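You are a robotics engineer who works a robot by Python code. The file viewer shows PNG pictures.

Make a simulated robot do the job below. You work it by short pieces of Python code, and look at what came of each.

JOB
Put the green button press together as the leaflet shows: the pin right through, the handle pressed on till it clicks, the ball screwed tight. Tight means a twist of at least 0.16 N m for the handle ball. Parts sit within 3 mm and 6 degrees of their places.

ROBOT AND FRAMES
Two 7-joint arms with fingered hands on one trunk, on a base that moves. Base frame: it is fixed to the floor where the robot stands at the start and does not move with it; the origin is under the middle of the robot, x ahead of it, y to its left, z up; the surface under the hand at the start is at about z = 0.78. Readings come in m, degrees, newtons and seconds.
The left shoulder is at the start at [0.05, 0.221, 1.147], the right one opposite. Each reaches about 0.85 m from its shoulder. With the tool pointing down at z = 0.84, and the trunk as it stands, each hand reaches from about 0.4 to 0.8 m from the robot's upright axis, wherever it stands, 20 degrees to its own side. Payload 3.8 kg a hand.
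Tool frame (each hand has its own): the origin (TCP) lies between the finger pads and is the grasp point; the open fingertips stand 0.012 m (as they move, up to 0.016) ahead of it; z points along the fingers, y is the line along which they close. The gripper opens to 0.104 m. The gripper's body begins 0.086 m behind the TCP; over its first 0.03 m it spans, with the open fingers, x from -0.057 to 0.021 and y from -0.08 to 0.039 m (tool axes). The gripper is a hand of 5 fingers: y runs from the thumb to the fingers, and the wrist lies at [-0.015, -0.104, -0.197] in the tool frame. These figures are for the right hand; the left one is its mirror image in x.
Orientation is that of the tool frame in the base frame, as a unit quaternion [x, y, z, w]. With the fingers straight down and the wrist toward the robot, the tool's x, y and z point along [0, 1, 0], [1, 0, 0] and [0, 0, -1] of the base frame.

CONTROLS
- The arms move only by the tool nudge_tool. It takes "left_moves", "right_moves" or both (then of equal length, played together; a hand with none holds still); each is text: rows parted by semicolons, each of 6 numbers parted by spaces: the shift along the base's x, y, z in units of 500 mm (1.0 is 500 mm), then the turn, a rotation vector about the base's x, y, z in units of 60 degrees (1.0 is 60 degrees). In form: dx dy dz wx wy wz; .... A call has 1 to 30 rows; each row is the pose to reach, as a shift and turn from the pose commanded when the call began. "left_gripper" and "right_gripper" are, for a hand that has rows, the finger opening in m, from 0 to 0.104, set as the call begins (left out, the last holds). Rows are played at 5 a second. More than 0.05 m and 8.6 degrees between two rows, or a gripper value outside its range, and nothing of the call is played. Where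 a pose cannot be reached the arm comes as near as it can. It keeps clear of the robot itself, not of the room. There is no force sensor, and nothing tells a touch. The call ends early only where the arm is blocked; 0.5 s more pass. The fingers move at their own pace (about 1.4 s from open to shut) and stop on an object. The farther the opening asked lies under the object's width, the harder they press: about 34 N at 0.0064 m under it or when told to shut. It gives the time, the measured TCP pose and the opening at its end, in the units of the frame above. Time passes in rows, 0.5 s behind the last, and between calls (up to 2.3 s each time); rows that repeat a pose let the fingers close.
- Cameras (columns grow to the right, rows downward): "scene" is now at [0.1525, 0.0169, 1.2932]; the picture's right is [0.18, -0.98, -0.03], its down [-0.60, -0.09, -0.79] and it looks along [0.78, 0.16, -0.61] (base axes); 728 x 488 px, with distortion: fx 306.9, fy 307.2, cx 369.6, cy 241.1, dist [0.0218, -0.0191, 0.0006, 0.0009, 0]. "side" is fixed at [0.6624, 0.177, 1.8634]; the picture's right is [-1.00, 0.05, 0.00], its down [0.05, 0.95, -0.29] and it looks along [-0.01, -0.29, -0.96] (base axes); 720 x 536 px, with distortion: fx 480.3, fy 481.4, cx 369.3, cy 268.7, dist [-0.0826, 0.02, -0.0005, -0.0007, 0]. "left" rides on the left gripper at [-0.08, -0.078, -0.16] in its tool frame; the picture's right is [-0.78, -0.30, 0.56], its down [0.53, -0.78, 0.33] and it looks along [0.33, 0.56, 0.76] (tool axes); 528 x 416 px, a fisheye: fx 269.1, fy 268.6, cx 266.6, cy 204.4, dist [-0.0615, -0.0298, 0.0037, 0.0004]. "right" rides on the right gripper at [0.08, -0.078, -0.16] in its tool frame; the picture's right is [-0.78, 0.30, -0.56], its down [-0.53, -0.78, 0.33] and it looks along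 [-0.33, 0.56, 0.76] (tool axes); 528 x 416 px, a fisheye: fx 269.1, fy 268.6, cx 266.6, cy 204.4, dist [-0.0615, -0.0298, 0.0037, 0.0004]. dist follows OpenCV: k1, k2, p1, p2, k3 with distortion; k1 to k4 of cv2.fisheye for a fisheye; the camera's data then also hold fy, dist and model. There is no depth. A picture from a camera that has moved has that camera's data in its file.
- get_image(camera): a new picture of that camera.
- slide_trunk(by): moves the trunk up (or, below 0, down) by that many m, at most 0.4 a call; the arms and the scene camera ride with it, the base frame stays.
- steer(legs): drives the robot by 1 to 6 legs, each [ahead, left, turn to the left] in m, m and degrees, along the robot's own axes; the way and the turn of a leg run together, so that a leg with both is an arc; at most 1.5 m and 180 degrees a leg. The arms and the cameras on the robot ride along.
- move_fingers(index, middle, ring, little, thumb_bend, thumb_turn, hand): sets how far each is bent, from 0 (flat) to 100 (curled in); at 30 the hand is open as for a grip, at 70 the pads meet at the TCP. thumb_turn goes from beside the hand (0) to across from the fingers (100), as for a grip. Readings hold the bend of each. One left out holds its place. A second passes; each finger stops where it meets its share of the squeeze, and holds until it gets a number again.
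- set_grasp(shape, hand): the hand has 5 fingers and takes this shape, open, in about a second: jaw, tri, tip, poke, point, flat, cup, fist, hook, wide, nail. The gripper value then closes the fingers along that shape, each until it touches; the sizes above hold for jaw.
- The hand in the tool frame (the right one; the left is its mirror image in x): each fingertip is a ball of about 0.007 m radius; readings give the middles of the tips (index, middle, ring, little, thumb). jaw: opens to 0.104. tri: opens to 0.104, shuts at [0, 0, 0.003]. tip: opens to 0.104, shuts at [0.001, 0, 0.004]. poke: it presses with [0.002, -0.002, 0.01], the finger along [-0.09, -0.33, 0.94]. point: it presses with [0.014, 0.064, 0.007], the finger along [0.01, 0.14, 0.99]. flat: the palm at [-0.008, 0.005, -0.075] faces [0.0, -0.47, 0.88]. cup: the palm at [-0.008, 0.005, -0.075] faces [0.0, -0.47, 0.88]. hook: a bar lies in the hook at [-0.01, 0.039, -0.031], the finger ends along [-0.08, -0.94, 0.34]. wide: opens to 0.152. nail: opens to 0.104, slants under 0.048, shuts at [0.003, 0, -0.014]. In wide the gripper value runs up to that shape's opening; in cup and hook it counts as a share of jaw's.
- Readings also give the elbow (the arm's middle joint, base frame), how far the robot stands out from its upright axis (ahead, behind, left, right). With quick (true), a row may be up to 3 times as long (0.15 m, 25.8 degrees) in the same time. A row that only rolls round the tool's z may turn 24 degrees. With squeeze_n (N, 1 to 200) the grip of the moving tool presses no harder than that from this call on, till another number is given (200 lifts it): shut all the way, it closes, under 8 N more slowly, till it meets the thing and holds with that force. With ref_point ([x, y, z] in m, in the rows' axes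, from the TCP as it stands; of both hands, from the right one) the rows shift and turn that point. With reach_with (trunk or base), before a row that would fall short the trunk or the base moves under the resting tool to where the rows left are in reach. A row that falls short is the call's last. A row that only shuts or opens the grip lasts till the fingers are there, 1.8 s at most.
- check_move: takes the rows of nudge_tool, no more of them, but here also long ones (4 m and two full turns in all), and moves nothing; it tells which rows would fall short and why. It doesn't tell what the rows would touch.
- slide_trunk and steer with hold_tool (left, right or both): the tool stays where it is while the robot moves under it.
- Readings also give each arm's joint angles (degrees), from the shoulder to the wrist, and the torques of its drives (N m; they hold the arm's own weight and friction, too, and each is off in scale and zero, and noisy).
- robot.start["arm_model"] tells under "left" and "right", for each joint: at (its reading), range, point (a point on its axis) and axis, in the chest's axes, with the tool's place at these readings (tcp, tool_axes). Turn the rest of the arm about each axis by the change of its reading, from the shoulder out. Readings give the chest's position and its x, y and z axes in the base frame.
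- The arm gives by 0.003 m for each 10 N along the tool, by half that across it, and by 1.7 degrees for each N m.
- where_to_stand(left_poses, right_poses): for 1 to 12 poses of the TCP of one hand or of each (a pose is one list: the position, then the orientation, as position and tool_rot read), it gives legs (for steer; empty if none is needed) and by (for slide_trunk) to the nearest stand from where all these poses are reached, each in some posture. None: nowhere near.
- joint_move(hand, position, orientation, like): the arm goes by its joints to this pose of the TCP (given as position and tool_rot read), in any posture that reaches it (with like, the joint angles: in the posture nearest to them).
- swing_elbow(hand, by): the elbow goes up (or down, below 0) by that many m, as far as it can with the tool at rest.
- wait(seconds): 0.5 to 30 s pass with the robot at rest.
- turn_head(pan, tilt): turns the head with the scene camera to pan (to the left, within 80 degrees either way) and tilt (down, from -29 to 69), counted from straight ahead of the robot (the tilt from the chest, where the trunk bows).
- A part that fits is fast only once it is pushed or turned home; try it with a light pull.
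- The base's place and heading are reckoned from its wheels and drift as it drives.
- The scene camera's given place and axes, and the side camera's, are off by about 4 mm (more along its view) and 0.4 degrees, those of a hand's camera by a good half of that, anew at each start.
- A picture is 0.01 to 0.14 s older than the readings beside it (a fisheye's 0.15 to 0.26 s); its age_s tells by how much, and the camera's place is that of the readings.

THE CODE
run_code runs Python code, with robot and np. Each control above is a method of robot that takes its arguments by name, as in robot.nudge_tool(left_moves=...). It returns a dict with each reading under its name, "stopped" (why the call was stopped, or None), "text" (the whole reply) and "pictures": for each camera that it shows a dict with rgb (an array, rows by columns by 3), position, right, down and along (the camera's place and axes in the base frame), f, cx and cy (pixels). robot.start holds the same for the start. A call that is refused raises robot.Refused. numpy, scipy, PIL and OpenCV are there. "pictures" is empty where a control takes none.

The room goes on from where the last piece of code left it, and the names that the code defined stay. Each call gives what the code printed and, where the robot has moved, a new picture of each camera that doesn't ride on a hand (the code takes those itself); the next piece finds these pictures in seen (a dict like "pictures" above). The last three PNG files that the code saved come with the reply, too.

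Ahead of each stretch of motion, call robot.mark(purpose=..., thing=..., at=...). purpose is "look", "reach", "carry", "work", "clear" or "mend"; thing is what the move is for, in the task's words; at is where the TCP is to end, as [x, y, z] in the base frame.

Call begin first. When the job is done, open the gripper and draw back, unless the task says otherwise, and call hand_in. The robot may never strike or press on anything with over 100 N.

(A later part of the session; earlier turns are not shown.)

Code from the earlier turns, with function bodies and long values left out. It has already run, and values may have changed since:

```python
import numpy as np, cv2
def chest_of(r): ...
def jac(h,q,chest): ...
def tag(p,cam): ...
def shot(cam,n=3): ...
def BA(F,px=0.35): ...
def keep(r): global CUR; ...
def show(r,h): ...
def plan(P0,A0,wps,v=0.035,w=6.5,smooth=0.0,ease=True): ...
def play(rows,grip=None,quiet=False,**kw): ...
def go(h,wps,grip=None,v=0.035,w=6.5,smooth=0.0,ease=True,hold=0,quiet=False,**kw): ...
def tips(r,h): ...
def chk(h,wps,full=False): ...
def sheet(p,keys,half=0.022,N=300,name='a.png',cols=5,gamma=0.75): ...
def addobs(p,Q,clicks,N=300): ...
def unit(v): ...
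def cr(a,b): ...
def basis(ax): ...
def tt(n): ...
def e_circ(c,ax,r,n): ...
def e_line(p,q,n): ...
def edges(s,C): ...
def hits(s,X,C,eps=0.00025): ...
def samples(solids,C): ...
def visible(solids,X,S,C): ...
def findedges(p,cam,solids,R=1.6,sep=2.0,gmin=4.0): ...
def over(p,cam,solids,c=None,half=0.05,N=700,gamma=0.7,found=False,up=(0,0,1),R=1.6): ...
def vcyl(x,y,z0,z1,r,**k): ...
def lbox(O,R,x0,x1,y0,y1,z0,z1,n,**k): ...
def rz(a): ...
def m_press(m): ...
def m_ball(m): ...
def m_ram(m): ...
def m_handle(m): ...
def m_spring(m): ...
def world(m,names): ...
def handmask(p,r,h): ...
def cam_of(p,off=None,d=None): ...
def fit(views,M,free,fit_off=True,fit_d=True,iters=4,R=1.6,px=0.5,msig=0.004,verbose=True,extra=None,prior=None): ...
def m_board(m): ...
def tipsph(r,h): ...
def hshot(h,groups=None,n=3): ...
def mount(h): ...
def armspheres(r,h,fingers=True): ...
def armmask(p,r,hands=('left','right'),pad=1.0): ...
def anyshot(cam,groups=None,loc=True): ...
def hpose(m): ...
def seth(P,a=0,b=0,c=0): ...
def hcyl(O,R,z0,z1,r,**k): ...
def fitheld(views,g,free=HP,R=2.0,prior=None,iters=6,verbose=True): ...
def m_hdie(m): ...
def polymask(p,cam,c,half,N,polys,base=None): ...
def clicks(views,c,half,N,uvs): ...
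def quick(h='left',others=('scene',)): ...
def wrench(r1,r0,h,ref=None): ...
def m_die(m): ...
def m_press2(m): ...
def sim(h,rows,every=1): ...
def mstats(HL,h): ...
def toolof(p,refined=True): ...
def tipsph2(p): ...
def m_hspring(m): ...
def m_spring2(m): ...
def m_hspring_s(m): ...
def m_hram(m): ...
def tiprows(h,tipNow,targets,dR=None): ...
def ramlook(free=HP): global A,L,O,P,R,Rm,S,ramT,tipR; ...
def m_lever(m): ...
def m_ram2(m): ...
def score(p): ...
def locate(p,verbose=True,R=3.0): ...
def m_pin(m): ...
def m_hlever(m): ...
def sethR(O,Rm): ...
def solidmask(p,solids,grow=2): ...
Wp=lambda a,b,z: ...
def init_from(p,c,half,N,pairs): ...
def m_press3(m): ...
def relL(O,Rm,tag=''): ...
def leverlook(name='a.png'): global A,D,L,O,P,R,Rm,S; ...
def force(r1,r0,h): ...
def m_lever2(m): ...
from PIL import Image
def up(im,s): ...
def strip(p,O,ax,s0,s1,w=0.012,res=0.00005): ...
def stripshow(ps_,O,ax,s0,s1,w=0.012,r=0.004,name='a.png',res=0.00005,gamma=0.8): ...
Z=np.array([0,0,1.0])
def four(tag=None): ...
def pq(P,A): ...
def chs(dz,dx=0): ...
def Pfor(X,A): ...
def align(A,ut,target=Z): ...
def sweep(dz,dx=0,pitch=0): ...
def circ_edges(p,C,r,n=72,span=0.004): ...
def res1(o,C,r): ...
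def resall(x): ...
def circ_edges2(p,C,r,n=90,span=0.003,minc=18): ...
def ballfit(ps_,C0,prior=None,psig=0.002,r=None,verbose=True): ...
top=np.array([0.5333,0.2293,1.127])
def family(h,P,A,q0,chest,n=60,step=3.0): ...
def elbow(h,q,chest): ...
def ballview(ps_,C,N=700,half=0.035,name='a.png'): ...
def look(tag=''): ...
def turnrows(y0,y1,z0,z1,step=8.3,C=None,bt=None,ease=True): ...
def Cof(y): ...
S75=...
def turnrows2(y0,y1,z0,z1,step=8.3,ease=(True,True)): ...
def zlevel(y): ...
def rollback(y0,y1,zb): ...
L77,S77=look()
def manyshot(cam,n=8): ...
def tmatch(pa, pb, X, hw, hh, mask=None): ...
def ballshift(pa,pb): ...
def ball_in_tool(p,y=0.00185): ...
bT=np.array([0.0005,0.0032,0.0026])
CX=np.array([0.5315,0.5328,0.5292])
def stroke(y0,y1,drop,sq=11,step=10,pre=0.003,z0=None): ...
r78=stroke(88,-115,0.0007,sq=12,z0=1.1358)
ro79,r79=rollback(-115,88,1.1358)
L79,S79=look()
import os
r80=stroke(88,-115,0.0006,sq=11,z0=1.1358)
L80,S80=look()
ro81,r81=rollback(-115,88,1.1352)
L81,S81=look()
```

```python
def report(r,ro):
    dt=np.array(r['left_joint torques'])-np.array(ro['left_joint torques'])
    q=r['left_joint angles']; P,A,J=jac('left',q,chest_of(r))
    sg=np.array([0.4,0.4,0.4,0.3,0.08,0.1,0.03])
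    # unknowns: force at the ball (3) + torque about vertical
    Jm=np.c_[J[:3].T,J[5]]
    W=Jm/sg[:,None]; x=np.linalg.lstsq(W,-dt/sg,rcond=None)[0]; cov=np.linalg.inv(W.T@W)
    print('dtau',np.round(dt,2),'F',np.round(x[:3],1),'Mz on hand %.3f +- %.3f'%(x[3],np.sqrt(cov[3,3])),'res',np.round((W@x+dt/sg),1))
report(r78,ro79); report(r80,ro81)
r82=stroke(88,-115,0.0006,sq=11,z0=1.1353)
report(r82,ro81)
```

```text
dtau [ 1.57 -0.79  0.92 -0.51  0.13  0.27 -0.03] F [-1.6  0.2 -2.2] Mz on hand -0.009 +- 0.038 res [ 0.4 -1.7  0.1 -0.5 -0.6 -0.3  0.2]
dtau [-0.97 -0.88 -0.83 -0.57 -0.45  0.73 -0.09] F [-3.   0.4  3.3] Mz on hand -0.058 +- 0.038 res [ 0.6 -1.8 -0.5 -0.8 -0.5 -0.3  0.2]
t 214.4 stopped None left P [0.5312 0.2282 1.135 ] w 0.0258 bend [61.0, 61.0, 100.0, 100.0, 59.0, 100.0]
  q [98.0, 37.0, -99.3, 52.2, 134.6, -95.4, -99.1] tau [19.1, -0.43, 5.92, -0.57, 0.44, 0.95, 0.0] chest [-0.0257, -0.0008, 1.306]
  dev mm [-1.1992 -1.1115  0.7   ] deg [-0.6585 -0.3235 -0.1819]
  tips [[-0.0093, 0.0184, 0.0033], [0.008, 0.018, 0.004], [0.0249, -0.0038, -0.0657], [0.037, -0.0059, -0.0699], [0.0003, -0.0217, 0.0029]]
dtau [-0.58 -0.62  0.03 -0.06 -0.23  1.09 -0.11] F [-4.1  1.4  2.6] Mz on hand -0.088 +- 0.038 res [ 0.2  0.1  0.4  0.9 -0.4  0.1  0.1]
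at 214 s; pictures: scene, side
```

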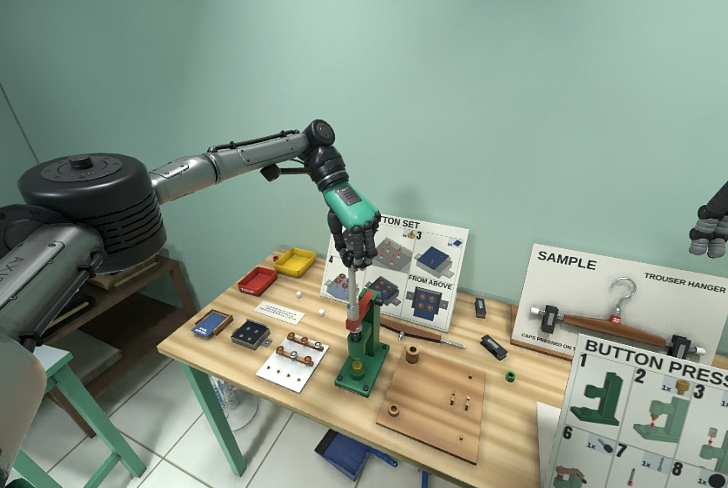

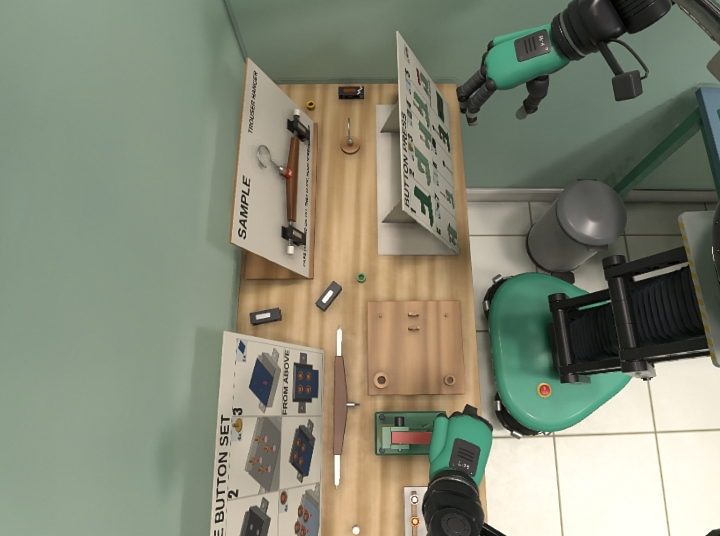

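```python
ro83,r83=rollback(-115,88,1.1347)
report(r82,ro83)
L83,S83=look()
ballshift(S81,S83)
ballshift(S79,S83)
stripshow([S79,S81,S83],top,Z,-0.05,0.04,w=0.02,r=0.007,res=0.0001,name='b.png',gamma=0.55)
```

```text
open tau [19.69, 0.06, 5.86, -0.48, 0.67, -0.14, 0.11] [0.5338, 0.2279, 1.135] [0.976, -0.217, 0.004, 0.001]
t 219.3 stopped None left P [0.5282 0.2265 1.1372] w 0.0574 bend [48.0, 48.0, 95.0, 96.0, 48.0, 100.0]
  q [115.4, 28.0, -120.0, 82.8, 88.0, -102.5, 134.7] tau [18.02, -0.48, 5.91, -2.42, -0.44, -0.71, 0.11] chest [-0.0243, 0.0008, 1.3056]
  dev mm [-1.388  -1.2845 -0.1   ] deg [-0.1146  0.002   0.1667]
  tips [[-0.0093, 0.0361, 0.0046], [0.0085, 0.0356, 0.0033], [0.0246, -0.0073, -0.0559], [0.0357, -0.0092, -0.0622], [-0.0004, -0.0366, 0.0026]]
dtau [-0.59 -0.49  0.06 -0.09 -0.23  1.09 -0.11] F [-4.2  1.4  2.6] Mz on hand -0.089 +- 0.038 res [ 0.1  0.3  0.4  0.8 -0.3  0.1  0.1]
[(363, 0.466)]

  d left [ 4.26 -0.81 -0.96] [-0.1   -0.199 -0.017]
  tool(img) [ 531.4172  225.8422 1135.4236]  -cmd [ 1.8292 -1.9423 -1.8764] [-0.2192 -0.1529  0.1566]  read-cmd [-1.388  -1.2845 -0.1   ]
[(386, 0.204)]

  d scene [ 0.21 -0.54  0.1 ] [-0.03  -0.088 -0.072]
ball lower [0.6285 0.5339] upper [0.2827 0.3355] both [0.5323 0.5342] socket [0.433  0.2059] fork [0.1149 0.218 ]  => down mm 0.742432340916131
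ball lower [-0.2339  0.3069] upper [-0.3876  0.2304] both [-0.2681  0.3477] socket [-0.2733 -0.1903] fork [ 0.0325 -0.0687]  => down mm 1.2165994852308315
at 219 s; pictures: scene, side, b.png
```

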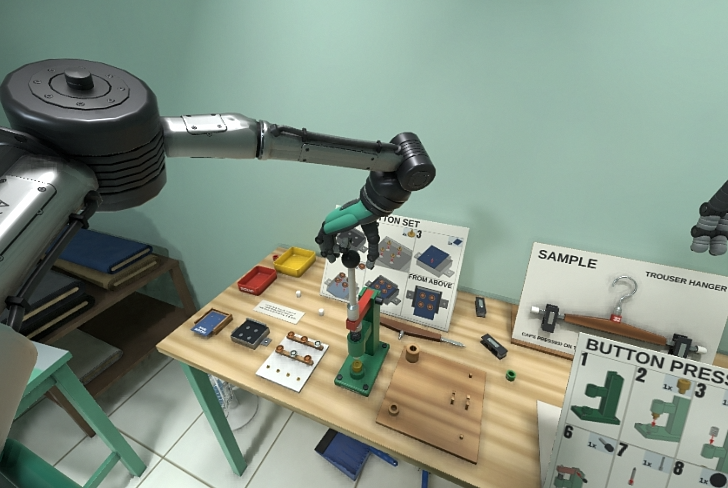

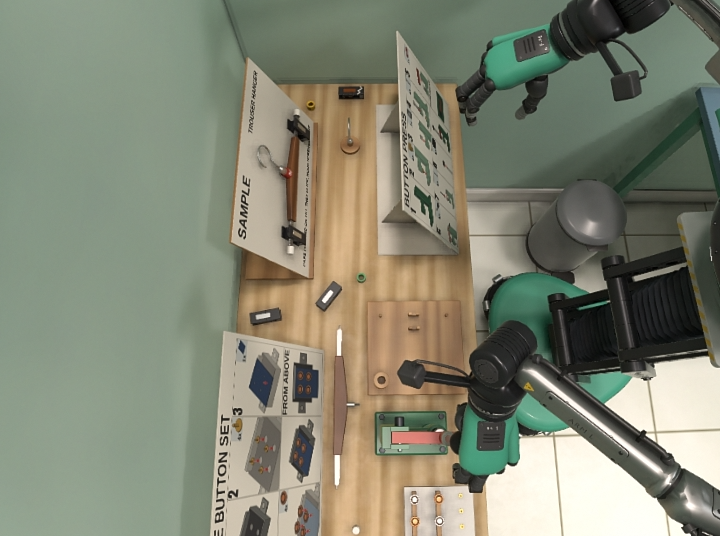

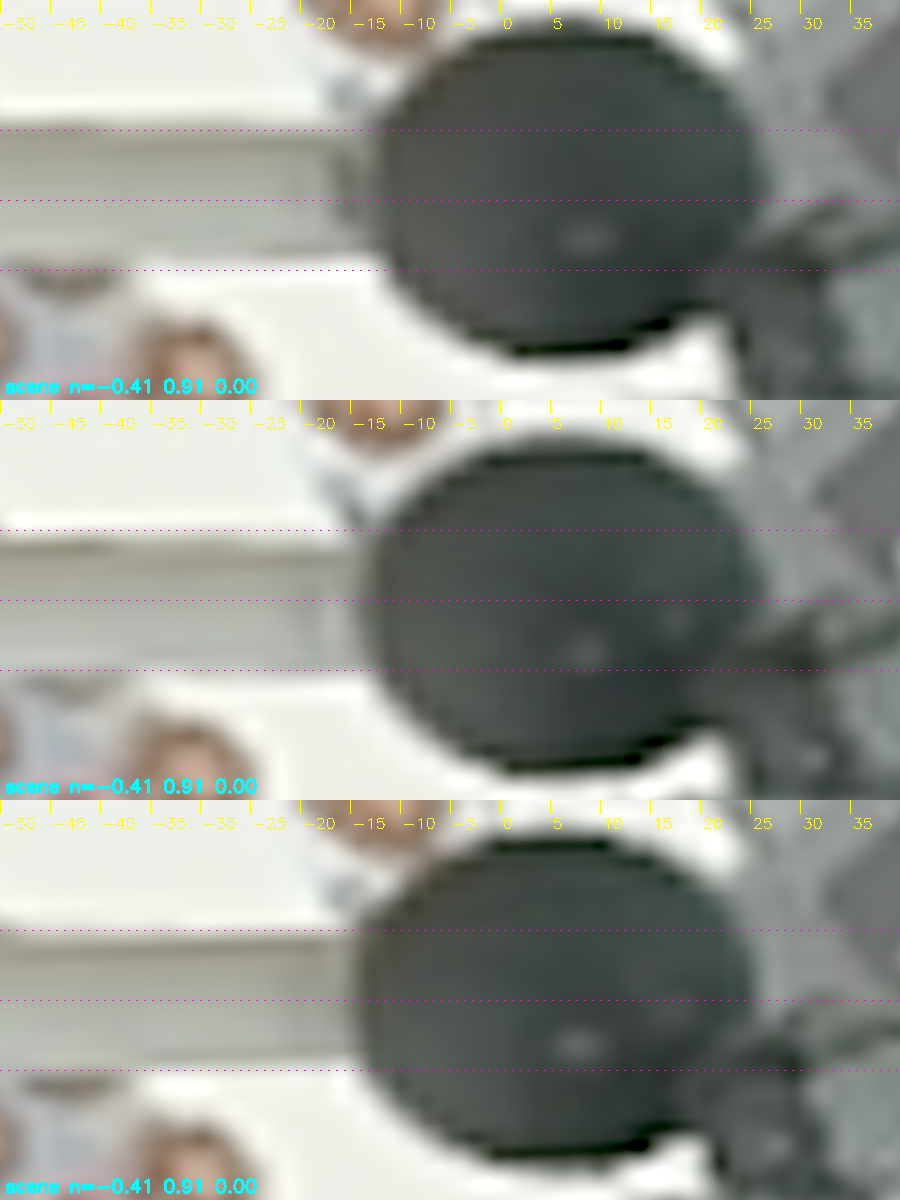

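```python
CX[0]-=0.0015
r84=stroke(88,-115,0.0006,sq=11,z0=1.1347)
report(r84,ro83)
L84,S84=look()
print(ball_in_tool(L84))
ballshift(S83,S84)
```

```text
t 226.5 stopped None left P [0.5296 0.2287 1.1341] w 0.027 bend [61.0, 61.0, 100.0, 100.0, 59.0, 100.0]
  q [99.2, 37.4, -100.7, 53.2, 135.3, -95.1, -98.3] tau [18.46, -0.72, 5.64, -1.18, 0.36, 0.47, -0.01] chest [-0.0256, -0.0001, 1.303]
  dev mm [-1.2992 -0.6115  0.4   ] deg [-0.1367 -0.0871  0.2903]
  tips [[-0.0089, 0.0195, 0.004], [0.0085, 0.0189, 0.003], [0.0243, -0.0039, -0.0649], [0.0374, -0.005, -0.07], [0.0001, -0.0208, 0.0031]]
dtau [-1.23 -0.78 -0.22 -0.7  -0.31  0.61 -0.12] F [-2.6  0.5  2.7] Mz on hand -0.004 +- 0.038 res [-0.6 -1.3  0.6 -1.7 -0.  -0.4  0. ]
[(391, 0.328)]

  d left [ 3.14  5.19 -1.89] [ 0.096 -0.044  0.141]
  tool(img) [ 532.1522  232.4332 1131.9976]  -cmd [ 1.2529  3.1217 -1.7024] [-0.0925  0.0453  0.316 ]  read-cmd [-1.2992 -0.6115  0.4   ]
[(397, 0.225)]

  d scene [ 0.08 -0.61  0.16] [-0.033 -0.079 -0.077]
(array([1.42, 3.59, 2.3 ]), array([-0.31,  1.85, -1.12]))
ball lower [-0.7462 -1.4132] upper [4.5319 9.7982] both [-0.5352 -1.107 ] socket [-0.3316 -0.8001] fork [ 0.0853 -0.9193]  => down mm -0.6940990028885105
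at 226 s; pictures: scene, side
```

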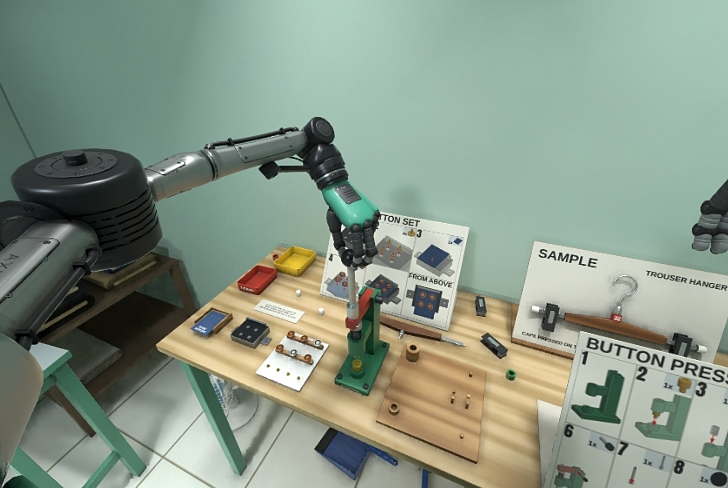

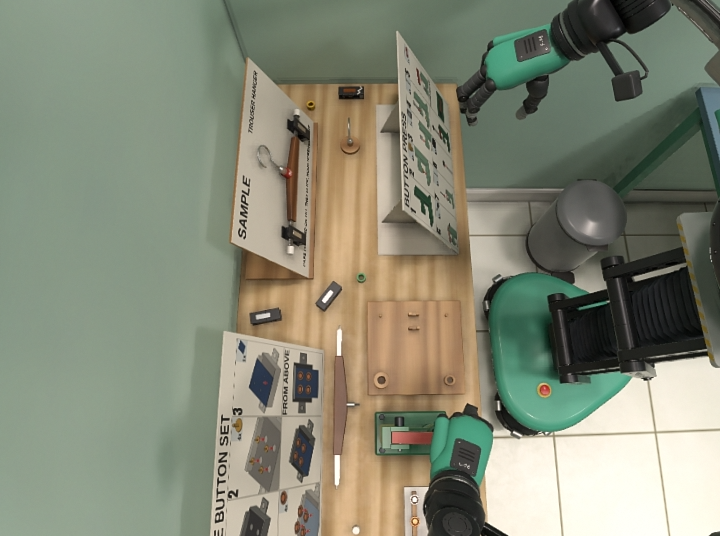

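```python
ro85,r85=rollback(-115,88,1.1341)
report(r84,ro85)
L85,S85=look()
ballshift(S83,S85)
ballshift(S81,S85)
stripshow([S81,S83,S85],top,Z,-0.05,0.04,w=0.02,r=0.007,res=0.0001,name='b.png',gamma=0.55)
```

```text
open tau [19.73, -0.06, 5.88, -0.68, 0.68, -0.14, 0.11] [0.5313, 0.2292, 1.1324] [0.977, -0.214, 0.001, 0.001]
t 231.4 stopped None left P [0.5292 0.2285 1.1391] w 0.0582 bend [47.0, 48.0, 95.0, 96.0, 48.0, 100.0]
  q [115.6, 28.2, -120.1, 82.6, 88.0, -102.2, 133.9] tau [17.87, 0.05, 5.88, -1.91, -0.54, -0.6, 0.08] chest [-0.0255, 0.0012, 1.3033]
  dev mm [-0.388   0.7155  2.4   ] deg [-0.2271  0.1186 -0.177 ]
  tips [[-0.0091, 0.0364, 0.0036], [0.0088, 0.0363, 0.0033], [0.0244, -0.0071, -0.0564], [0.0367, -0.0081, -0.0618], [-0.0003, -0.0371, 0.0029]]
dtau [-1.27 -0.66 -0.24 -0.5  -0.32  0.61 -0.12] F [-2.5  0.6  2.9] Mz on hand -0.001 +- 0.038 res [-0.5 -0.9  0.7 -1.1 -0.1 -0.3  0. ]
[(344, 0.462)]

  d left [ 3.16 -0.67  0.13] [-0.053 -0.17   0.064]
  tool(img) [ 533.0616  229.0367 1136.4391]  -cmd [ 3.4736  1.2522 -0.2609] [-0.3319 -0.1264 -0.1909]  read-cmd [-0.388   0.7155  2.4   ]
[(385, 0.194)]

  d scene [ 0.16 -0.53  0.18] [-0.032 -0.082 -0.077]
ball lower [-0.4327 -0.1435] upper [-0.3061 -0.0729] both [-0.4063 -0.1388] socket [-0.376  -0.2822] fork [ 0.0315 -0.2227]  => down mm 0.324158749535053
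ball lower [0.1273 0.2711] upper [-0.1539  0.143 ] both [0.0544 0.258 ] socket [ 0.0539 -0.0685] fork [ 0.1343 -0.0069]  => down mm 0.7384500948481306
at 231 s; pictures: scene, side, b.png
```

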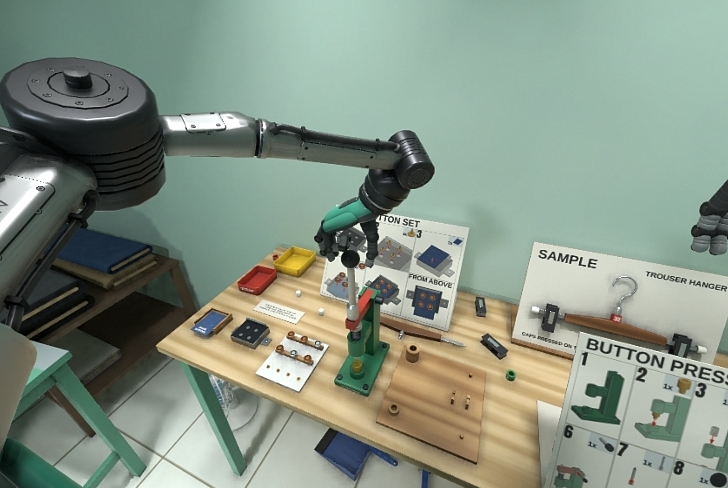

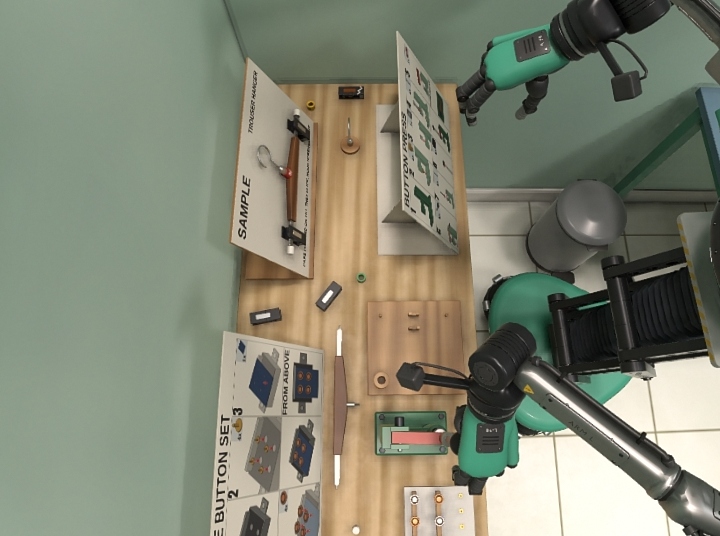

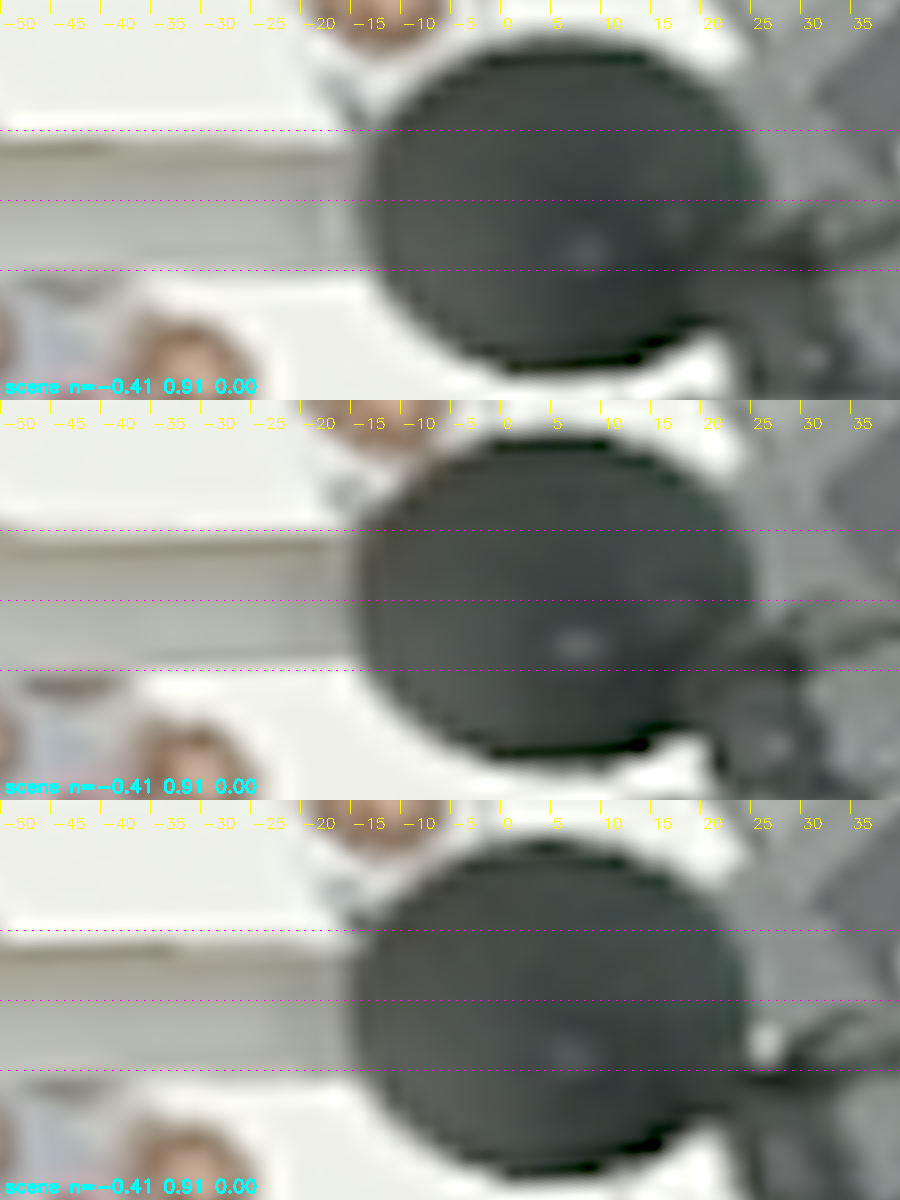

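```python
RR=[(k,v) for k,v in list(globals().items()) if isinstance(v,dict) and 'left_joint torques' in v]
seen_t=set(); RD=[]
for k,v in sorted(RR,key=lambda kv:kv[1].get('time_s',0)):
    key=(tuple(v['left_joint torques']))
    if key in seen_t: continue
    seen_t.add(key); RD.append((k,v))
print(len(RD))
from scipy.spatial.transform import Rotation as Rot
def feats(r):
    q=r['left_joint angles']; P,A,J=jac('left',q,chest_of(r)); g=np.array([0,0,-1.])
    ax=J[3:].T
    F={}
    for i in (4,5,6):
        f=[ax[i]@np.cross(A[:,k],g) for k in range(3)]
        F[i]=f
    return F,ax,A
for k,v in RD:
    F,ax,A=feats(v)
    print(k,v.get('time_s'),v['left_gripper_width'],np.round(v['left_joint angles'][4:],0),v['left_joint torques'][4:],np.round(F[4],2),np.round(F[5],2),np.round(F[6],2))
print(np.round(A.T@ax[6],3))
```

```text
57
ST 0.0 0.1036 [  65. -115.   44.] [-0.45, 0.7, 0.1] [0.26 0.63 0.  ] [ 0.56 -0.71 -0.  ] [ 0.6 -0.  -0. ]
L1r 6.9 0.048 [-14. -91. 139.] [-0.88, 0.26, 0.06] [-0.44  0.77  0.44] [ 0.37  0.26 -0.37] [ 0.42  0.57 -0.43]
r13 31.8 0.0177 [  22. -108.   59.] [-0.5, 0.5, 0.06] [ 0.2   0.76 -0.02] [ 0.68 -0.55 -0.06] [ 0.6   0.07 -0.06]
r18 45.6 0.0206 [  54. -102.   31.] [-0.47, 0.93, 0.15] [ 0.55  0.5  -0.  ] [ 0.41 -0.86  0.  ] [ 0.6 -0.   0. ]
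r19 47.7 0.0206 [ 52. -98.  32.] [-0.46, 0.97, 0.15] [ 0.58  0.51 -0.  ] [ 0.42 -0.85 -0.01] [ 0.61  0.01 -0.01]
r20 49.0 0.0206 [ 51. -96.  33.] [-0.49, 1.16, 0.13] [0.6  0.53 0.  ] [ 0.43 -0.84 -0.02] [ 0.61  0.01 -0.01]
r21 50.2 0.0206 [ 50. -94.  32.] [-0.43, 1.12, 0.14] [0.62 0.53 0.  ] [ 0.43 -0.85 -0.01] [ 0.61  0.01 -0.01]
r25 73.8 0.0141 [ 108. -104.  -67.] [0.96, 0.0, 0.12] [ 0.16 -0.95 -0.03] [-0.72 -0.29  0.12] [ 0.6   0.14 -0.1 ]
r26 75.3 0.0141 [ 109. -104.  -67.] [1.07, 0.07, 0.15] [ 0.15 -0.95 -0.04] [-0.71 -0.28  0.13] [ 0.6   0.15 -0.11]
r27 77.7 0.0141 [ 108. -102.  -68.] [1.1, 0.12, 0.17] [ 0.15 -0.96 -0.04] [-0.72 -0.26  0.14] [ 0.6   0.15 -0.11]
rpre 93.8 0.0339 [ 58. -63.  54.] [-0.45, 0.64, 0.09] [ 0.69  0.72 -0.  ] [ 0.64 -0.6  -0.  ] [ 0.6  0.  -0. ]
r41 94.9 0.0339 [ 58. -63.  54.] [-0.46, 0.6, 0.1] [ 0.69  0.72 -0.  ] [ 0.64 -0.59 -0.  ] [ 0.6  0.  -0. ]
r42 95.6 0.0339 [ 58. -63.  54.] [-0.47, 0.58, 0.11] [ 0.69  0.72 -0.  ] [ 0.64 -0.59 -0.  ] [ 0.6  0.  -0. ]
r43 97.2 0.0339 [ 57. -63.  54.] [-0.47, 0.53, 0.09] [ 0.7   0.72 -0.  ] [ 0.64 -0.59 -0.  ] [ 0.6  0.  -0. ]
r44 98.9 0.0339 [ 58. -63.  54.] [-0.47, 0.56, 0.11] [ 0.69  0.72 -0.  ] [ 0.64 -0.59 -0.  ] [ 0.6  0.  -0. ]
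r45 100.5 0.0339 [ 58. -63.  54.] [-0.48, 0.63, 0.1] [ 0.69  0.72 -0.  ] [ 0.64 -0.59 -0.  ] [ 0.6  0.  -0. ]
r46 101.7 0.0339 [ 58. -63.  54.] [-0.49, 0.57, 0.11] [0.69 0.72 0.  ] [ 0.64 -0.59 -0.  ] [ 0.6  0.  -0. ]
r47 102.5 0.0339 [ 58. -63.  54.] [-0.51, 0.58, 0.1] [0.69 0.72 0.  ] [ 0.64 -0.59 -0.  ] [ 0.6  0.  -0. ]
r48 103.7 0.0339 [ 58. -63.  54.] [-0.5, 0.56, 0.11] [ 0.69  0.72 -0.  ] [ 0.64 -0.59 -0.  ] [ 0.6  0.  -0. ]
r49 104.8 0.0339 [ 58. -63.  54.] [-0.47, 0.59, 0.1] [0.69 0.72 0.  ] [ 0.64 -0.59 -0.  ] [ 0.6 -0.   0. ]
rl 121.7 0.0339 [ 58. -63.  54.] [-0.49, 0.57, 0.11] [ 0.69  0.72 -0.  ] [ 0.64 -0.59 -0.  ] [ 0.6  0.  -0. ]
r55 125.6 0.0339 [ 57. -63.  54.] [-0.47, 0.58, 0.09] [ 0.69  0.72 -0.  ] [ 0.64 -0.59 -0.  ] [ 0.6  0.  -0. ]
r56 126.8 0.0339 [ 57. -63.  54.] [-0.46, 0.56, 0.1] [ 0.69  0.72 -0.  ] [ 0.64 -0.59 -0.  ] [ 0.6  0.  -0. ]
r57 128.5 0.0339 [ 57. -63.  54.] [-0.49, 0.56, 0.1] [ 0.69  0.72 -0.  ] [ 0.64 -0.59 -0.  ] [ 0.6  0.  -0. ]
r58 129.6 0.0339 [ 57. -63.  54.] [-0.5, 0.62, 0.11] [ 0.7   0.72 -0.  ] [ 0.64 -0.59 -0.  ] [ 0.6  0.  -0. ]
r59 131.4 0.0339 [ 57. -63.  54.] [-0.49, 0.58, 0.11] [ 0.69  0.72 -0.  ] [ 0.64 -0.59 -0.  ] [ 0.6  0.  -0. ]
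r60 133.8 0.0339 [ 57. -63.  54.] [-0.49, 0.59, 0.1] [ 0.69  0.72 -0.  ] [ 0.64 -0.59 -0.  ] [ 0.6  0.  -0. ]
r61 134.9 0.0339 [ 57. -63.  54.] [-0.47, 0.61, 0.1] [ 0.69  0.72 -0.  ] [ 0.64 -0.59 -0.  ] [ 0.6  0.  -0. ]
r62 138.6 0.0339 [ 57. -63.  54.] [-0.43, 0.63, 0.1] [0.7  0.72 0.  ] [ 0.64 -0.59 -0.  ] [ 0.6  0.  -0. ]
r63 139.5 0.0339 [ 57. -63.  54.] [-0.49, 0.59, 0.11] [0.7  0.72 0.  ] [ 0.64 -0.59 -0.  ] [ 0.61 -0.    0.  ]
r64 141.0 0.0339 [ 57. -63.  54.] [-0.51, 0.57, 0.1] [ 0.69  0.72 -0.  ] [ 0.64 -0.59 -0.  ] [ 0.6  0.  -0. ]
r65 143.4 0.0339 [ 57. -63.  54.] [-0.42, 0.58, 0.09] [ 0.69  0.72 -0.  ] [ 0.64 -0.59 -0.  ] [ 0.6  0.  -0. ]
r66 148.1 0.0438 [ 35. -78.  64.] [-0.66, 0.54, 0.09] [ 0.47  0.88 -0.  ] [ 0.72 -0.45 -0.  ] [ 0.6  0.  -0. ]
rb 149.7 0.0438 [ 30. -73.  65.] [-0.67, 0.52, 0.13] [ 0.5   0.87 -0.  ] [ 0.72 -0.42 -0.  ] [ 0.6  0.  -0. ]
rg 150.8 0.0259 [ 30. -73.  65.] [-0.6, 0.46, 0.1] [ 0.5   0.87 -0.  ] [ 0.72 -0.42  0.  ] [ 0.6 -0.   0. ]
r69 154.6 0.0235 [ 18. -76.  43.] [-0.44, 0.69, 0.1] [ 0.71  0.66 -0.  ] [ 0.54 -0.74  0.  ] [ 0.6  0.  -0. ]
r70 160.6 0.023 [  85. -106.  132.] [-0.54, -0.6, 0.08] [-0.68  0.72 -0.01] [ 0.6   0.66 -0.  ] [ 0.6 -0.   0. ]
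r71 161.7 0.0228 [  85. -106.  133.] [-0.51, -0.59, 0.08] [-0.7  0.7 -0. ] [ 0.58  0.69 -0.  ] [ 0.6 -0.   0. ]
r72 163.1 0.025 [  84. -106.  134.] [-0.59, -0.24, 0.13] [-0.7   0.69 -0.01] [ 0.58  0.69 -0.  ] [ 0.6 -0.   0. ]
r73 166.4 0.0238 [ 71. -58.  57.] [-0.13, 0.08, 0.06] [0.69 0.71 0.01] [ 0.67 -0.54 -0.  ] [ 0.61 -0.    0.  ]
r74 170.1 0.0237 [133. -96. -98.] [0.07, -0.21, 0.07] [-0.17 -0.99 -0.01] [-0.79  0.14 -0.  ] [ 0.61 -0.    0.  ]
r 174.8 0.0623 [  86. -104.  134.] [-0.5, -0.67, 0.08] [-0.68  0.7  -0.01] [ 0.58  0.7  -0.  ] [ 0.6 -0.   0. ]
r76 181.7 0.0256 [135. -96. -99.] [0.37, 0.92, -0.02] [-0.18 -0.98 -0.  ] [-0.79  0.15 -0.  ] [ 0.6  -0.01  0.  ]
ro77 183.3 0.0571 [134. -96. -99.] [0.66, -0.15, 0.11] [-0.18 -0.98  0.  ] [-0.79  0.15 -0.  ] [ 0.6 -0.   0. ]
r77 186.3 0.0571 [  88. -103.  134.] [-0.43, -0.71, 0.06] [-0.68  0.7  -0.01] [ 0.57  0.7  -0.  ] [ 0.6 -0.   0. ]
r78 191.8 0.0262 [135. -95. -98.] [0.8, 0.15, 0.07] [-0.17 -0.99 -0.  ] [-0.79  0.14 -0.01] [ 0.6  -0.01  0.  ]
ro79 193.3 0.0574 [135. -95. -98.] [0.67, -0.12, 0.1] [-0.17 -0.99  0.  ] [-0.79  0.14 -0.  ] [ 0.6 -0.   0. ]
r79 196.4 0.0575 [  88. -103.  134.] [-0.57, -0.69, 0.1] [-0.68  0.7   0.  ] [ 0.57  0.7  -0.  ] [ 0.6  0.  -0. ]
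r80 203.1 0.0243 [134. -96. -98.] [0.22, 0.59, 0.02] [-0.18 -0.98 -0.01] [-0.79  0.15 -0.  ] [ 0.61 -0.    0.  ]
ro81 204.8 0.0579 [134. -96. -98.] [0.67, -0.14, 0.11] [-0.17 -0.98  0.  ] [-0.79  0.14 -0.  ] [ 0.6 -0.   0. ]
r81 207.9 0.0579 [  88. -103.  134.] [-0.57, -0.71, 0.11] [-0.68  0.7   0.  ] [ 0.57  0.7  -0.  ] [ 0.6  0.  -0. ]
r82 214.4 0.0258 [135. -95. -99.] [0.44, 0.95, 0.0] [-0.18 -0.98 -0.01] [-0.78  0.15 -0.01] [ 0.61 -0.01  0.01]
ro83 216.1 0.0574 [134. -95. -99.] [0.67, -0.14, 0.11] [-0.18 -0.98 -0.  ] [-0.79  0.15 -0.01] [ 0.6  -0.01  0.  ]
r83 219.3 0.0574 [  88. -102.  135.] [-0.44, -0.71, 0.11] [-0.68  0.69 -0.  ] [ 0.57  0.7  -0.  ] [ 0.6 -0.   0. ]
r84 226.5 0.027 [135. -95. -98.] [0.36, 0.47, -0.01] [-0.17 -0.99 -0.  ] [-0.79  0.14 -0.  ] [ 0.6 -0.   0. ]
ro85 228.2 0.0577 [135. -95. -98.] [0.68, -0.14, 0.11] [-0.17 -0.99 -0.  ] [-0.79  0.15 -0.  ] [ 0.6 -0.   0. ]
CUR 231.4 0.0582 [  88. -102.  134.] [-0.54, -0.6, 0.08] [-0.67  0.7  -0.  ] [ 0.58  0.69 -0.  ] [ 0.6 -0.   0. ]
[-0.    -0.602 -0.799]
at 231 s; pictures: none, as the robot has not moved
```

```python
free=['ST','rpre','r41','r46','rl','r58','r62','r66','rb','r69','r70','r71','r','ro77','r77','ro79','r79','ro81','r81','ro83','r83','ro85','r85']
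GM={}
for i in (4,5):
    X=np.array([np.r_[feats(globals()[k])[0][i][:2],1] for k in free if k!='r']); y=np.array([globals()[k]['left_joint torques'][i] for k in free if k!='r'])
    GM[i]=np.linalg.lstsq(X,y,rcond=None)[0]; print(i,GM[i],np.std(y-X@GM[i]))
def twist(r,show_=True):
    F,ax,A=feats(r); t=np.array(r['left_joint torques'])
    dt=np.array([t[4]-np.r_[F[4][:2],1]@GM[4],t[5]-np.r_[F[5][:2],1]@GM[5],t[6]-0.102])
    P,A,J=jac('left',r['left_joint angles'],chest_of(r))
    d=A@bT; Jv=J[:3]+np.cross(J[3:].T,d).T
    Jm=np.c_[Jv.T,J[5]][4:]; sg=np.array([0.05,0.05,0.015])
    W=np.vstack([Jm/sg[:,None],[[0,0,1/2.,0]]]); b=np.r_[-dt/sg,2/2.]
    x=np.linalg.lstsq(W,b,rcond=None)[0]
    if show_: print('  dtau567',np.round(dt,2),'F',np.round(x[:3],1),'Mz %.3f'%x[3],'w',r['left_gripper_width'],'tips x',[p[0] for p in np.array(r['left_fingertips'])[[0,1,4]]])
    return x
for k in ['r72','r73','r74','r76','r78','r80','r82','r84']: print(k,end=''); twist(globals()[k])
def more(y0,y1,drop,sq,step=10,ease=(True,True)):
    z=zlevel(y0); rows=turnrows2(y0,y1,z,z-drop,step=step,ease=ease)
    robot.mark(purpose='work',thing='ball',at=list(map(float,rows[-1][0])))
    return play({'left':rows},{'left':0.0},quiet=True,squeeze_n=sq)
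seg=[]
r=stroke(88,30,0.0002,sq=11,z0=1.1341); x=twist(r); seg.append(r); yaw=30
for y1 in (-20,-70,-115):
    if x[3]>0.12: break
    r=more(yaw,y1,0.00015,11); yaw=y1; print(yaw,r['time_s'],r['left_position']); x=twist(r); seg.append(r)
r86=r; print('yaw',yaw)
```

```text
4 [ 0.0306 -0.6974 -0.0091] 0.03912761847969866
5 [ 0.0182 -0.9828  0.0166] 0.04008792408258647
r72  dtau567 [-0.08  0.41  0.03] F [-1.6  0.2  2. ] Mz 0.011 w 0.025 tips x [np.float64(-0.0085), np.float64(0.0082), np.float64(0.0004)]
r73  dtau567 [ 0.35 -0.48 -0.04] F [ 2.1 -0.6  2. ] Mz -0.027 w 0.0238 tips x [np.float64(-0.0091), np.float64(0.0077), np.float64(0.0003)]
r74  dtau567 [-0.6  -0.08 -0.03] F [-0.2 -2.   2. ] Mz 0.021 w 0.0237 tips x [np.float64(-0.0093), np.float64(0.0089), np.float64(0.0003)]
r76  dtau567 [-0.3   1.06 -0.12] F [-4.4  0.7  2. ] Mz -0.069 w 0.0256 tips x [np.float64(-0.0086), np.float64(0.0091), np.float64(-0.001)]
r78  dtau567 [ 0.13  0.29 -0.03] F [-0.4  1.8  2. ] Mz -0.010 w 0.0262 tips x [np.float64(-0.0071), np.float64(0.0093), np.float64(-0.0008)]
r80  dtau567 [-0.45  0.73 -0.08] F [-3.2 -0.4  2. ] Mz -0.061 w 0.0243 tips x [np.float64(-0.0085), np.float64(0.0089), np.float64(-0.0005)]
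r82  dtau567 [-0.23  1.1  -0.1 ] F [-4.3  1.   2. ] Mz -0.095 w 0.0258 tips x [np.float64(-0.0093), np.float64(0.008), np.float64(0.0003)]
r84  dtau567 [-0.31  0.61 -0.11] F [-2.6  0.1  2. ] Mz 0.001 w 0.027 tips x [np.float64(-0.0089), np.float64(0.0085), np.float64(0.0001)]
t 235.3 stopped None left P [0.529  0.2278 1.1362] w 0.028 bend [61.0, 61.0, 100.0, 100.0, 58.0, 100.0]
  q [122.3, 47.8, -122.7, 107.0, 69.2, -74.0, 91.3] tau [13.59, -1.53, 5.14, -1.02, -0.16, -0.04, 0.05] chest [-0.0248, -0.0008, 1.3046]
  dev mm [-0.0514 -0.442   2.7   ] deg [ 0.0992 -0.0573 -0.0015]
  tips [[-0.0093, 0.0187, 0.0037], [0.0088, 0.0198, 0.0029], [0.0258, -0.0038, -0.0662], [0.0366, -0.0056, -0.0697], [0.0005, -0.0237, 0.0026]]
  dtau567 [ 0.51 -0.05 -0.05] F [1.6 0.6 2. ] Mz 0.008 w 0.028 tips x [np.float64(-0.0093), np.float64(0.0088), np.float64(0.0005)]
-20 236.9 [0.529, 0.2285, 1.1351]
  dtau567 [ 0.14 -0.53 -0.08] F [ 1.7 -0.7  2. ] Mz 0.049 w 0.0278 tips x [np.float64(-0.0093), np.float64(0.0088), np.float64(0.0)]
-70 238.5 [0.5289, 0.2288, 1.1347]
  dtau567 [-0.47 -0.37 -0.05] F [ 0.6 -2.   2. ] Mz 0.011 w 0.0276 tips x [np.float64(-0.0093), np.float64(0.0088), np.float64(0.0)]
-115 240.1 [0.5295, 0.23, 1.135]
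  dtau567 [-0.43  0.43 -0.08] F [-2.  -0.6  2. ] Mz -0.006 w 0.0272 tips x [np.float64(-0.0093), np.float64(0.0088), np.float64(-0.0017)]
yaw -115
at 240 s; pictures: scene, side
```

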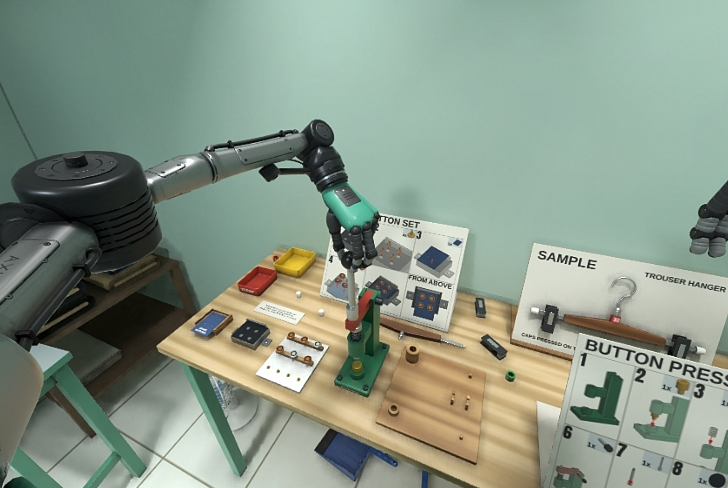

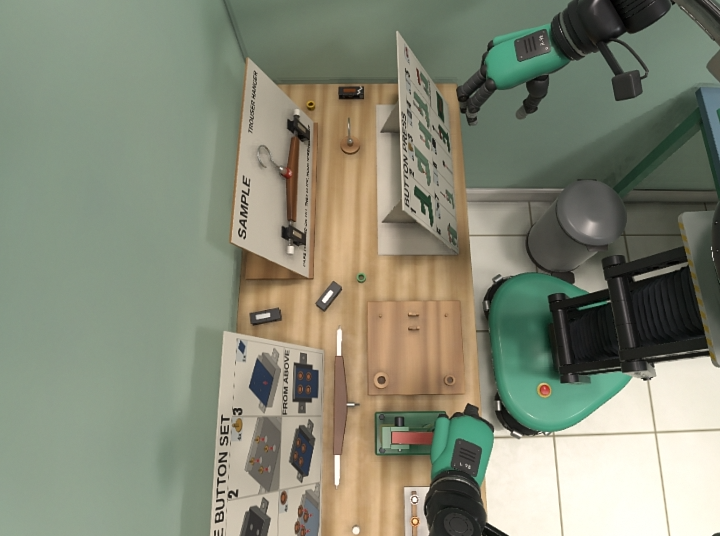

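```python
ro87,r87=rollback(-115,88,1.1335)
twist(ro87); twist(r87)
L87,S87=look()
ballshift(S85,S87)
ballshift(S83,S87)
ballshift(S79,S87)
stripshow([S83,S85,S87],top,Z,-0.05,0.04,w=0.02,r=0.007,res=0.0001,name='b.png',gamma=0.55)
```

```text
open tau [19.48, 0.02, 5.92, -0.69, 0.69, -0.14, 0.11] [0.5313, 0.2294, 1.1333] [0.977, -0.213, 0.001, 0.0]
t 245.1 stopped None left P [0.5286 0.2267 1.1366] w 0.0571 bend [48.0, 48.0, 95.0, 96.0, 48.0, 100.0]
  q [115.5, 28.0, -120.2, 82.5, 88.1, -102.2, 134.4] tau [18.13, -0.29, 5.57, -2.41, -0.45, -0.72, 0.12] chest [-0.0244, -0.0016, 1.3029]
  dev mm [-0.988  -1.0845  0.5   ] deg [-0.1146  0.002   0.1667]
  tips [[-0.0079, 0.0361, 0.0037], [0.0093, 0.0362, 0.0038], [0.0254, -0.0076, -0.0557], [0.0363, -0.0084, -0.0624], [0.0004, -0.0368, 0.0027]]
  dtau567 [0.02 0.   0.01] F [0.6 1.  2. ] Mz -0.008 w 0.0571 tips x [np.float64(-0.0079), np.float64(0.0093), np.float64(0.0004)]
  dtau567 [ 0.07 -0.06  0.02] F [ 0.1 -1.   2. ] Mz -0.037 w 0.0571 tips x [np.float64(-0.0079), np.float64(0.0093), np.float64(0.0004)]
[(349, 0.5)]

  d left [ 4.04 -0.18 -1.87] [-0.096 -0.18  -0.062]
  tool(img) [ 531.7956  225.6985 1136.0662]  -cmd [ 2.2075 -2.086  -0.0338] [-0.1176 -0.1605  0.091 ]  read-cmd [-0.988  -1.0845  0.5   ]
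[(389, 0.217)]

  d scene [ 0.28 -0.48  0.17] [-0.03  -0.089 -0.071]
ball lower [-0.6014  0.2857] upper [-0.4036  0.2547] both [-0.5537  0.2853] socket [-0.4585  0.0065] fork [-0.1779  0.0185]  => down mm 0.63052300395758
ball lower [-1.0901  0.1369] upper [-0.9122  0.2451] both [-1.0336  0.1458] socket [-0.8787 -0.2812] fork [-0.1239 -0.1987]  => down mm 0.9655962803837996
ball lower [-1.4036  0.5275] upper [-1.2208  0.7062] both [-1.3475  0.5846] socket [-1.1962 -0.5318] fork [-0.0691 -0.2766]  => down mm 2.524901306549443
at 245 s; pictures: scene, side, b.png
```

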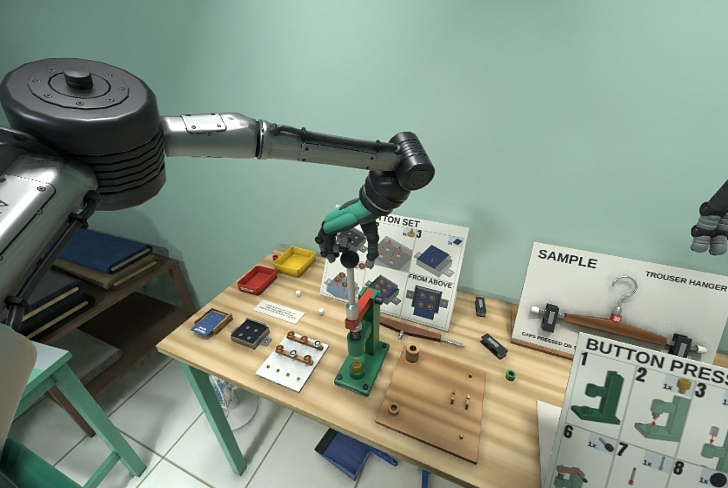

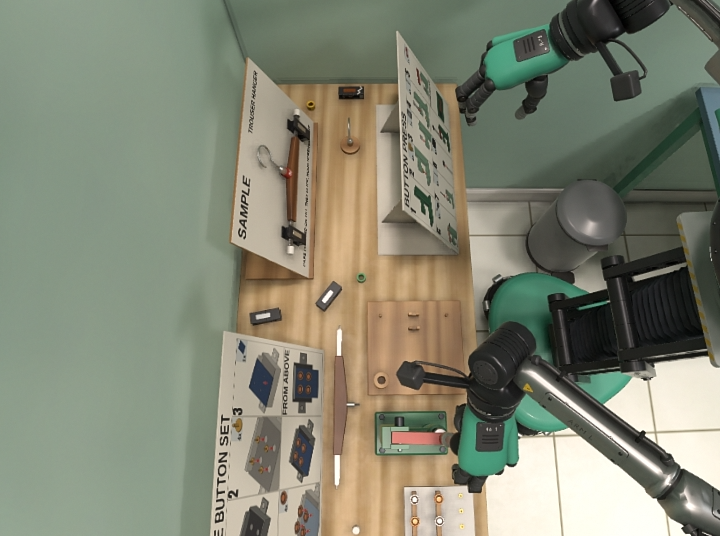

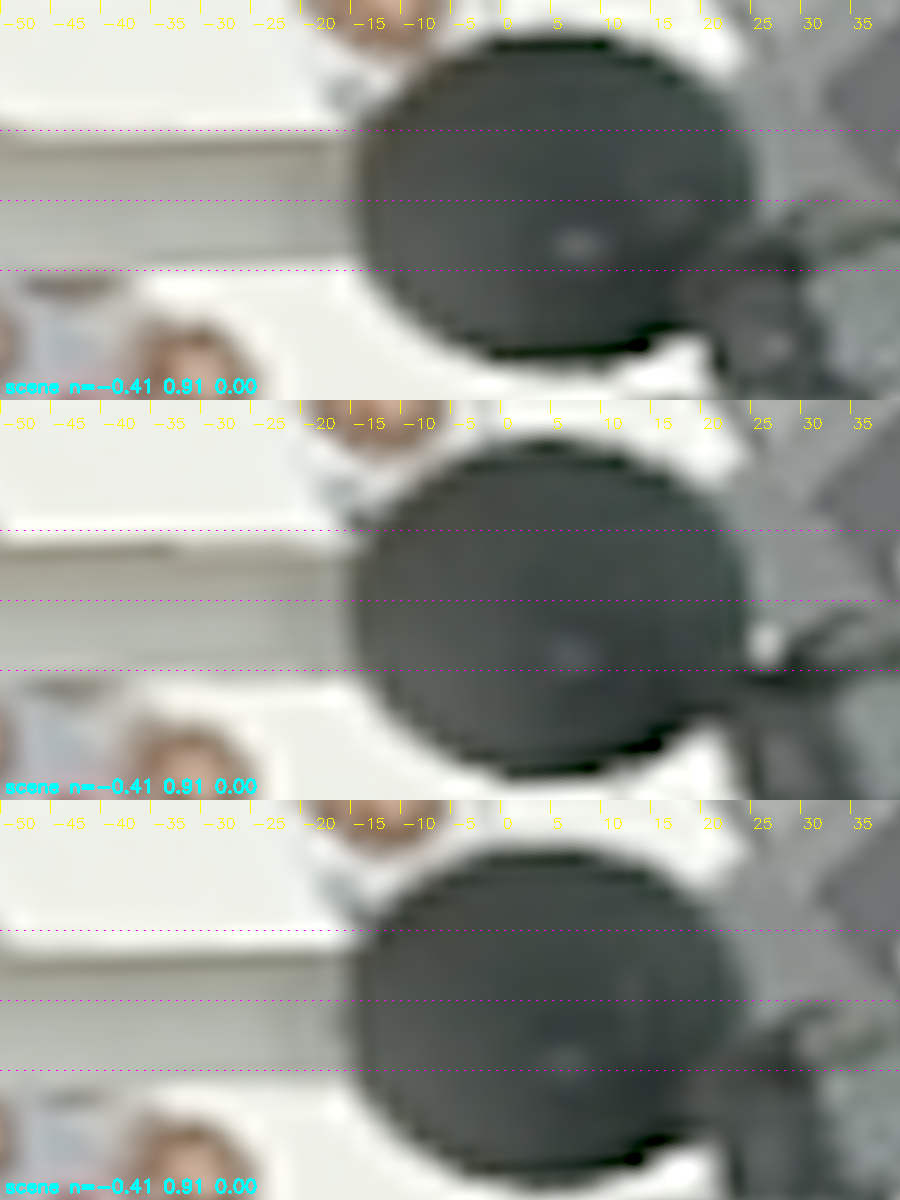

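```python
seg=[]
r=stroke(88,30,0.0002,sq=12,z0=1.1335); x=twist(r); seg.append(r); yaw=30
for y1 in (-20,-70,-115):
    if x[3]>0.11: break
    r=more(yaw,y1,0.00015,12); yaw=y1; print(yaw,r['time_s'],r['left_position']); x=twist(r); seg.append(r)
r88=r; seg88=seg; print('yaw',yaw)
```

```text
t 248.9 stopped None left P [0.5291 0.2296 1.135 ] w 0.0257 bend [61.0, 62.0, 100.0, 100.0, 59.0, 100.0]
  q [123.0, 47.4, -124.0, 106.8, 69.6, -73.1, 91.5] tau [14.55, -1.65, 6.08, -1.06, -0.45, 0.24, -0.02] chest [-0.0247, -0.0007, 1.3058]
  dev mm [0.0486 1.358  2.1   ] deg [ 0.0992 -0.0573  0.155 ]
  tips [[-0.0083, 0.0172, 0.004], [0.0096, 0.0179, 0.0034], [0.0245, -0.0042, -0.0651], [0.0368, -0.0053, -0.07], [-0.0033, -0.0217, 0.0031]]
  dtau567 [ 0.22  0.24 -0.12] F [-0.1  0.7  2. ] Mz 0.156 w 0.0257 tips x [np.float64(-0.0083), np.float64(0.0096), np.float64(-0.0033)]
yaw 30
at 249 s; pictures: scene, side
```

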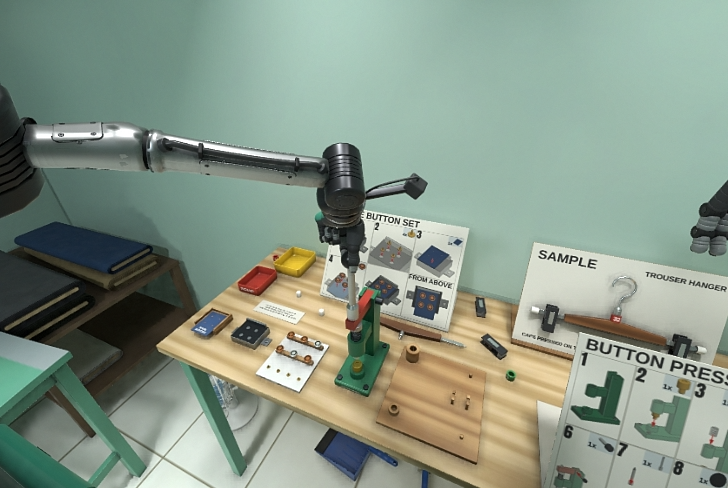

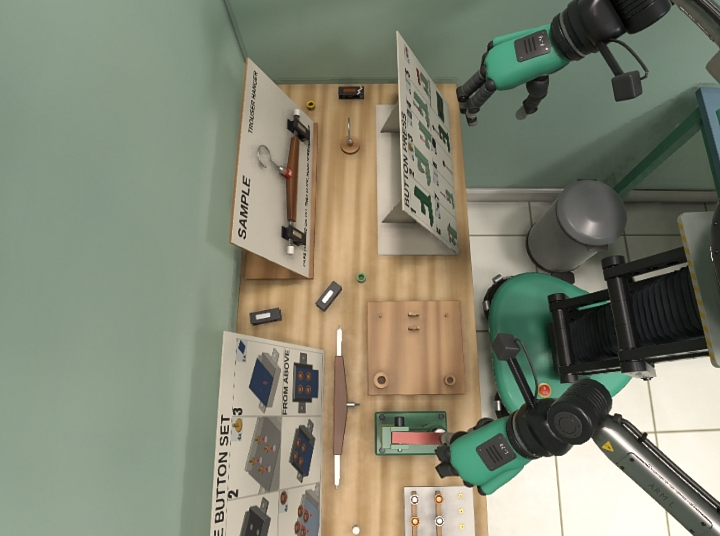

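```python
L88,S88=look()
print(ball_in_tool(L88))
Image.fromarray(L88['rgb']).resize((1056,832),Image.LANCZOS).save('a.png')
```

```text
[(424, 0.26)]

  d left [ 0.92 -0.99  0.54] [-0.044 -0.04   0.223]
  tool(img) [ 530.6251  228.7454 1133.882 ]  -cmd [1.5737 0.5035 0.982 ] [-0.0355 -0.0783  0.2031]  read-cmd [0.0486 1.358  2.1   ]
[(393, 0.207)]

  d scene [-0.06 -0.51  0.08] [-0.034 -0.061 -0.073]
(array([1.48, 2.46, 2.69]), array([0.86, 1.85, 1.46]))
at 249 s; pictures: a.png
```

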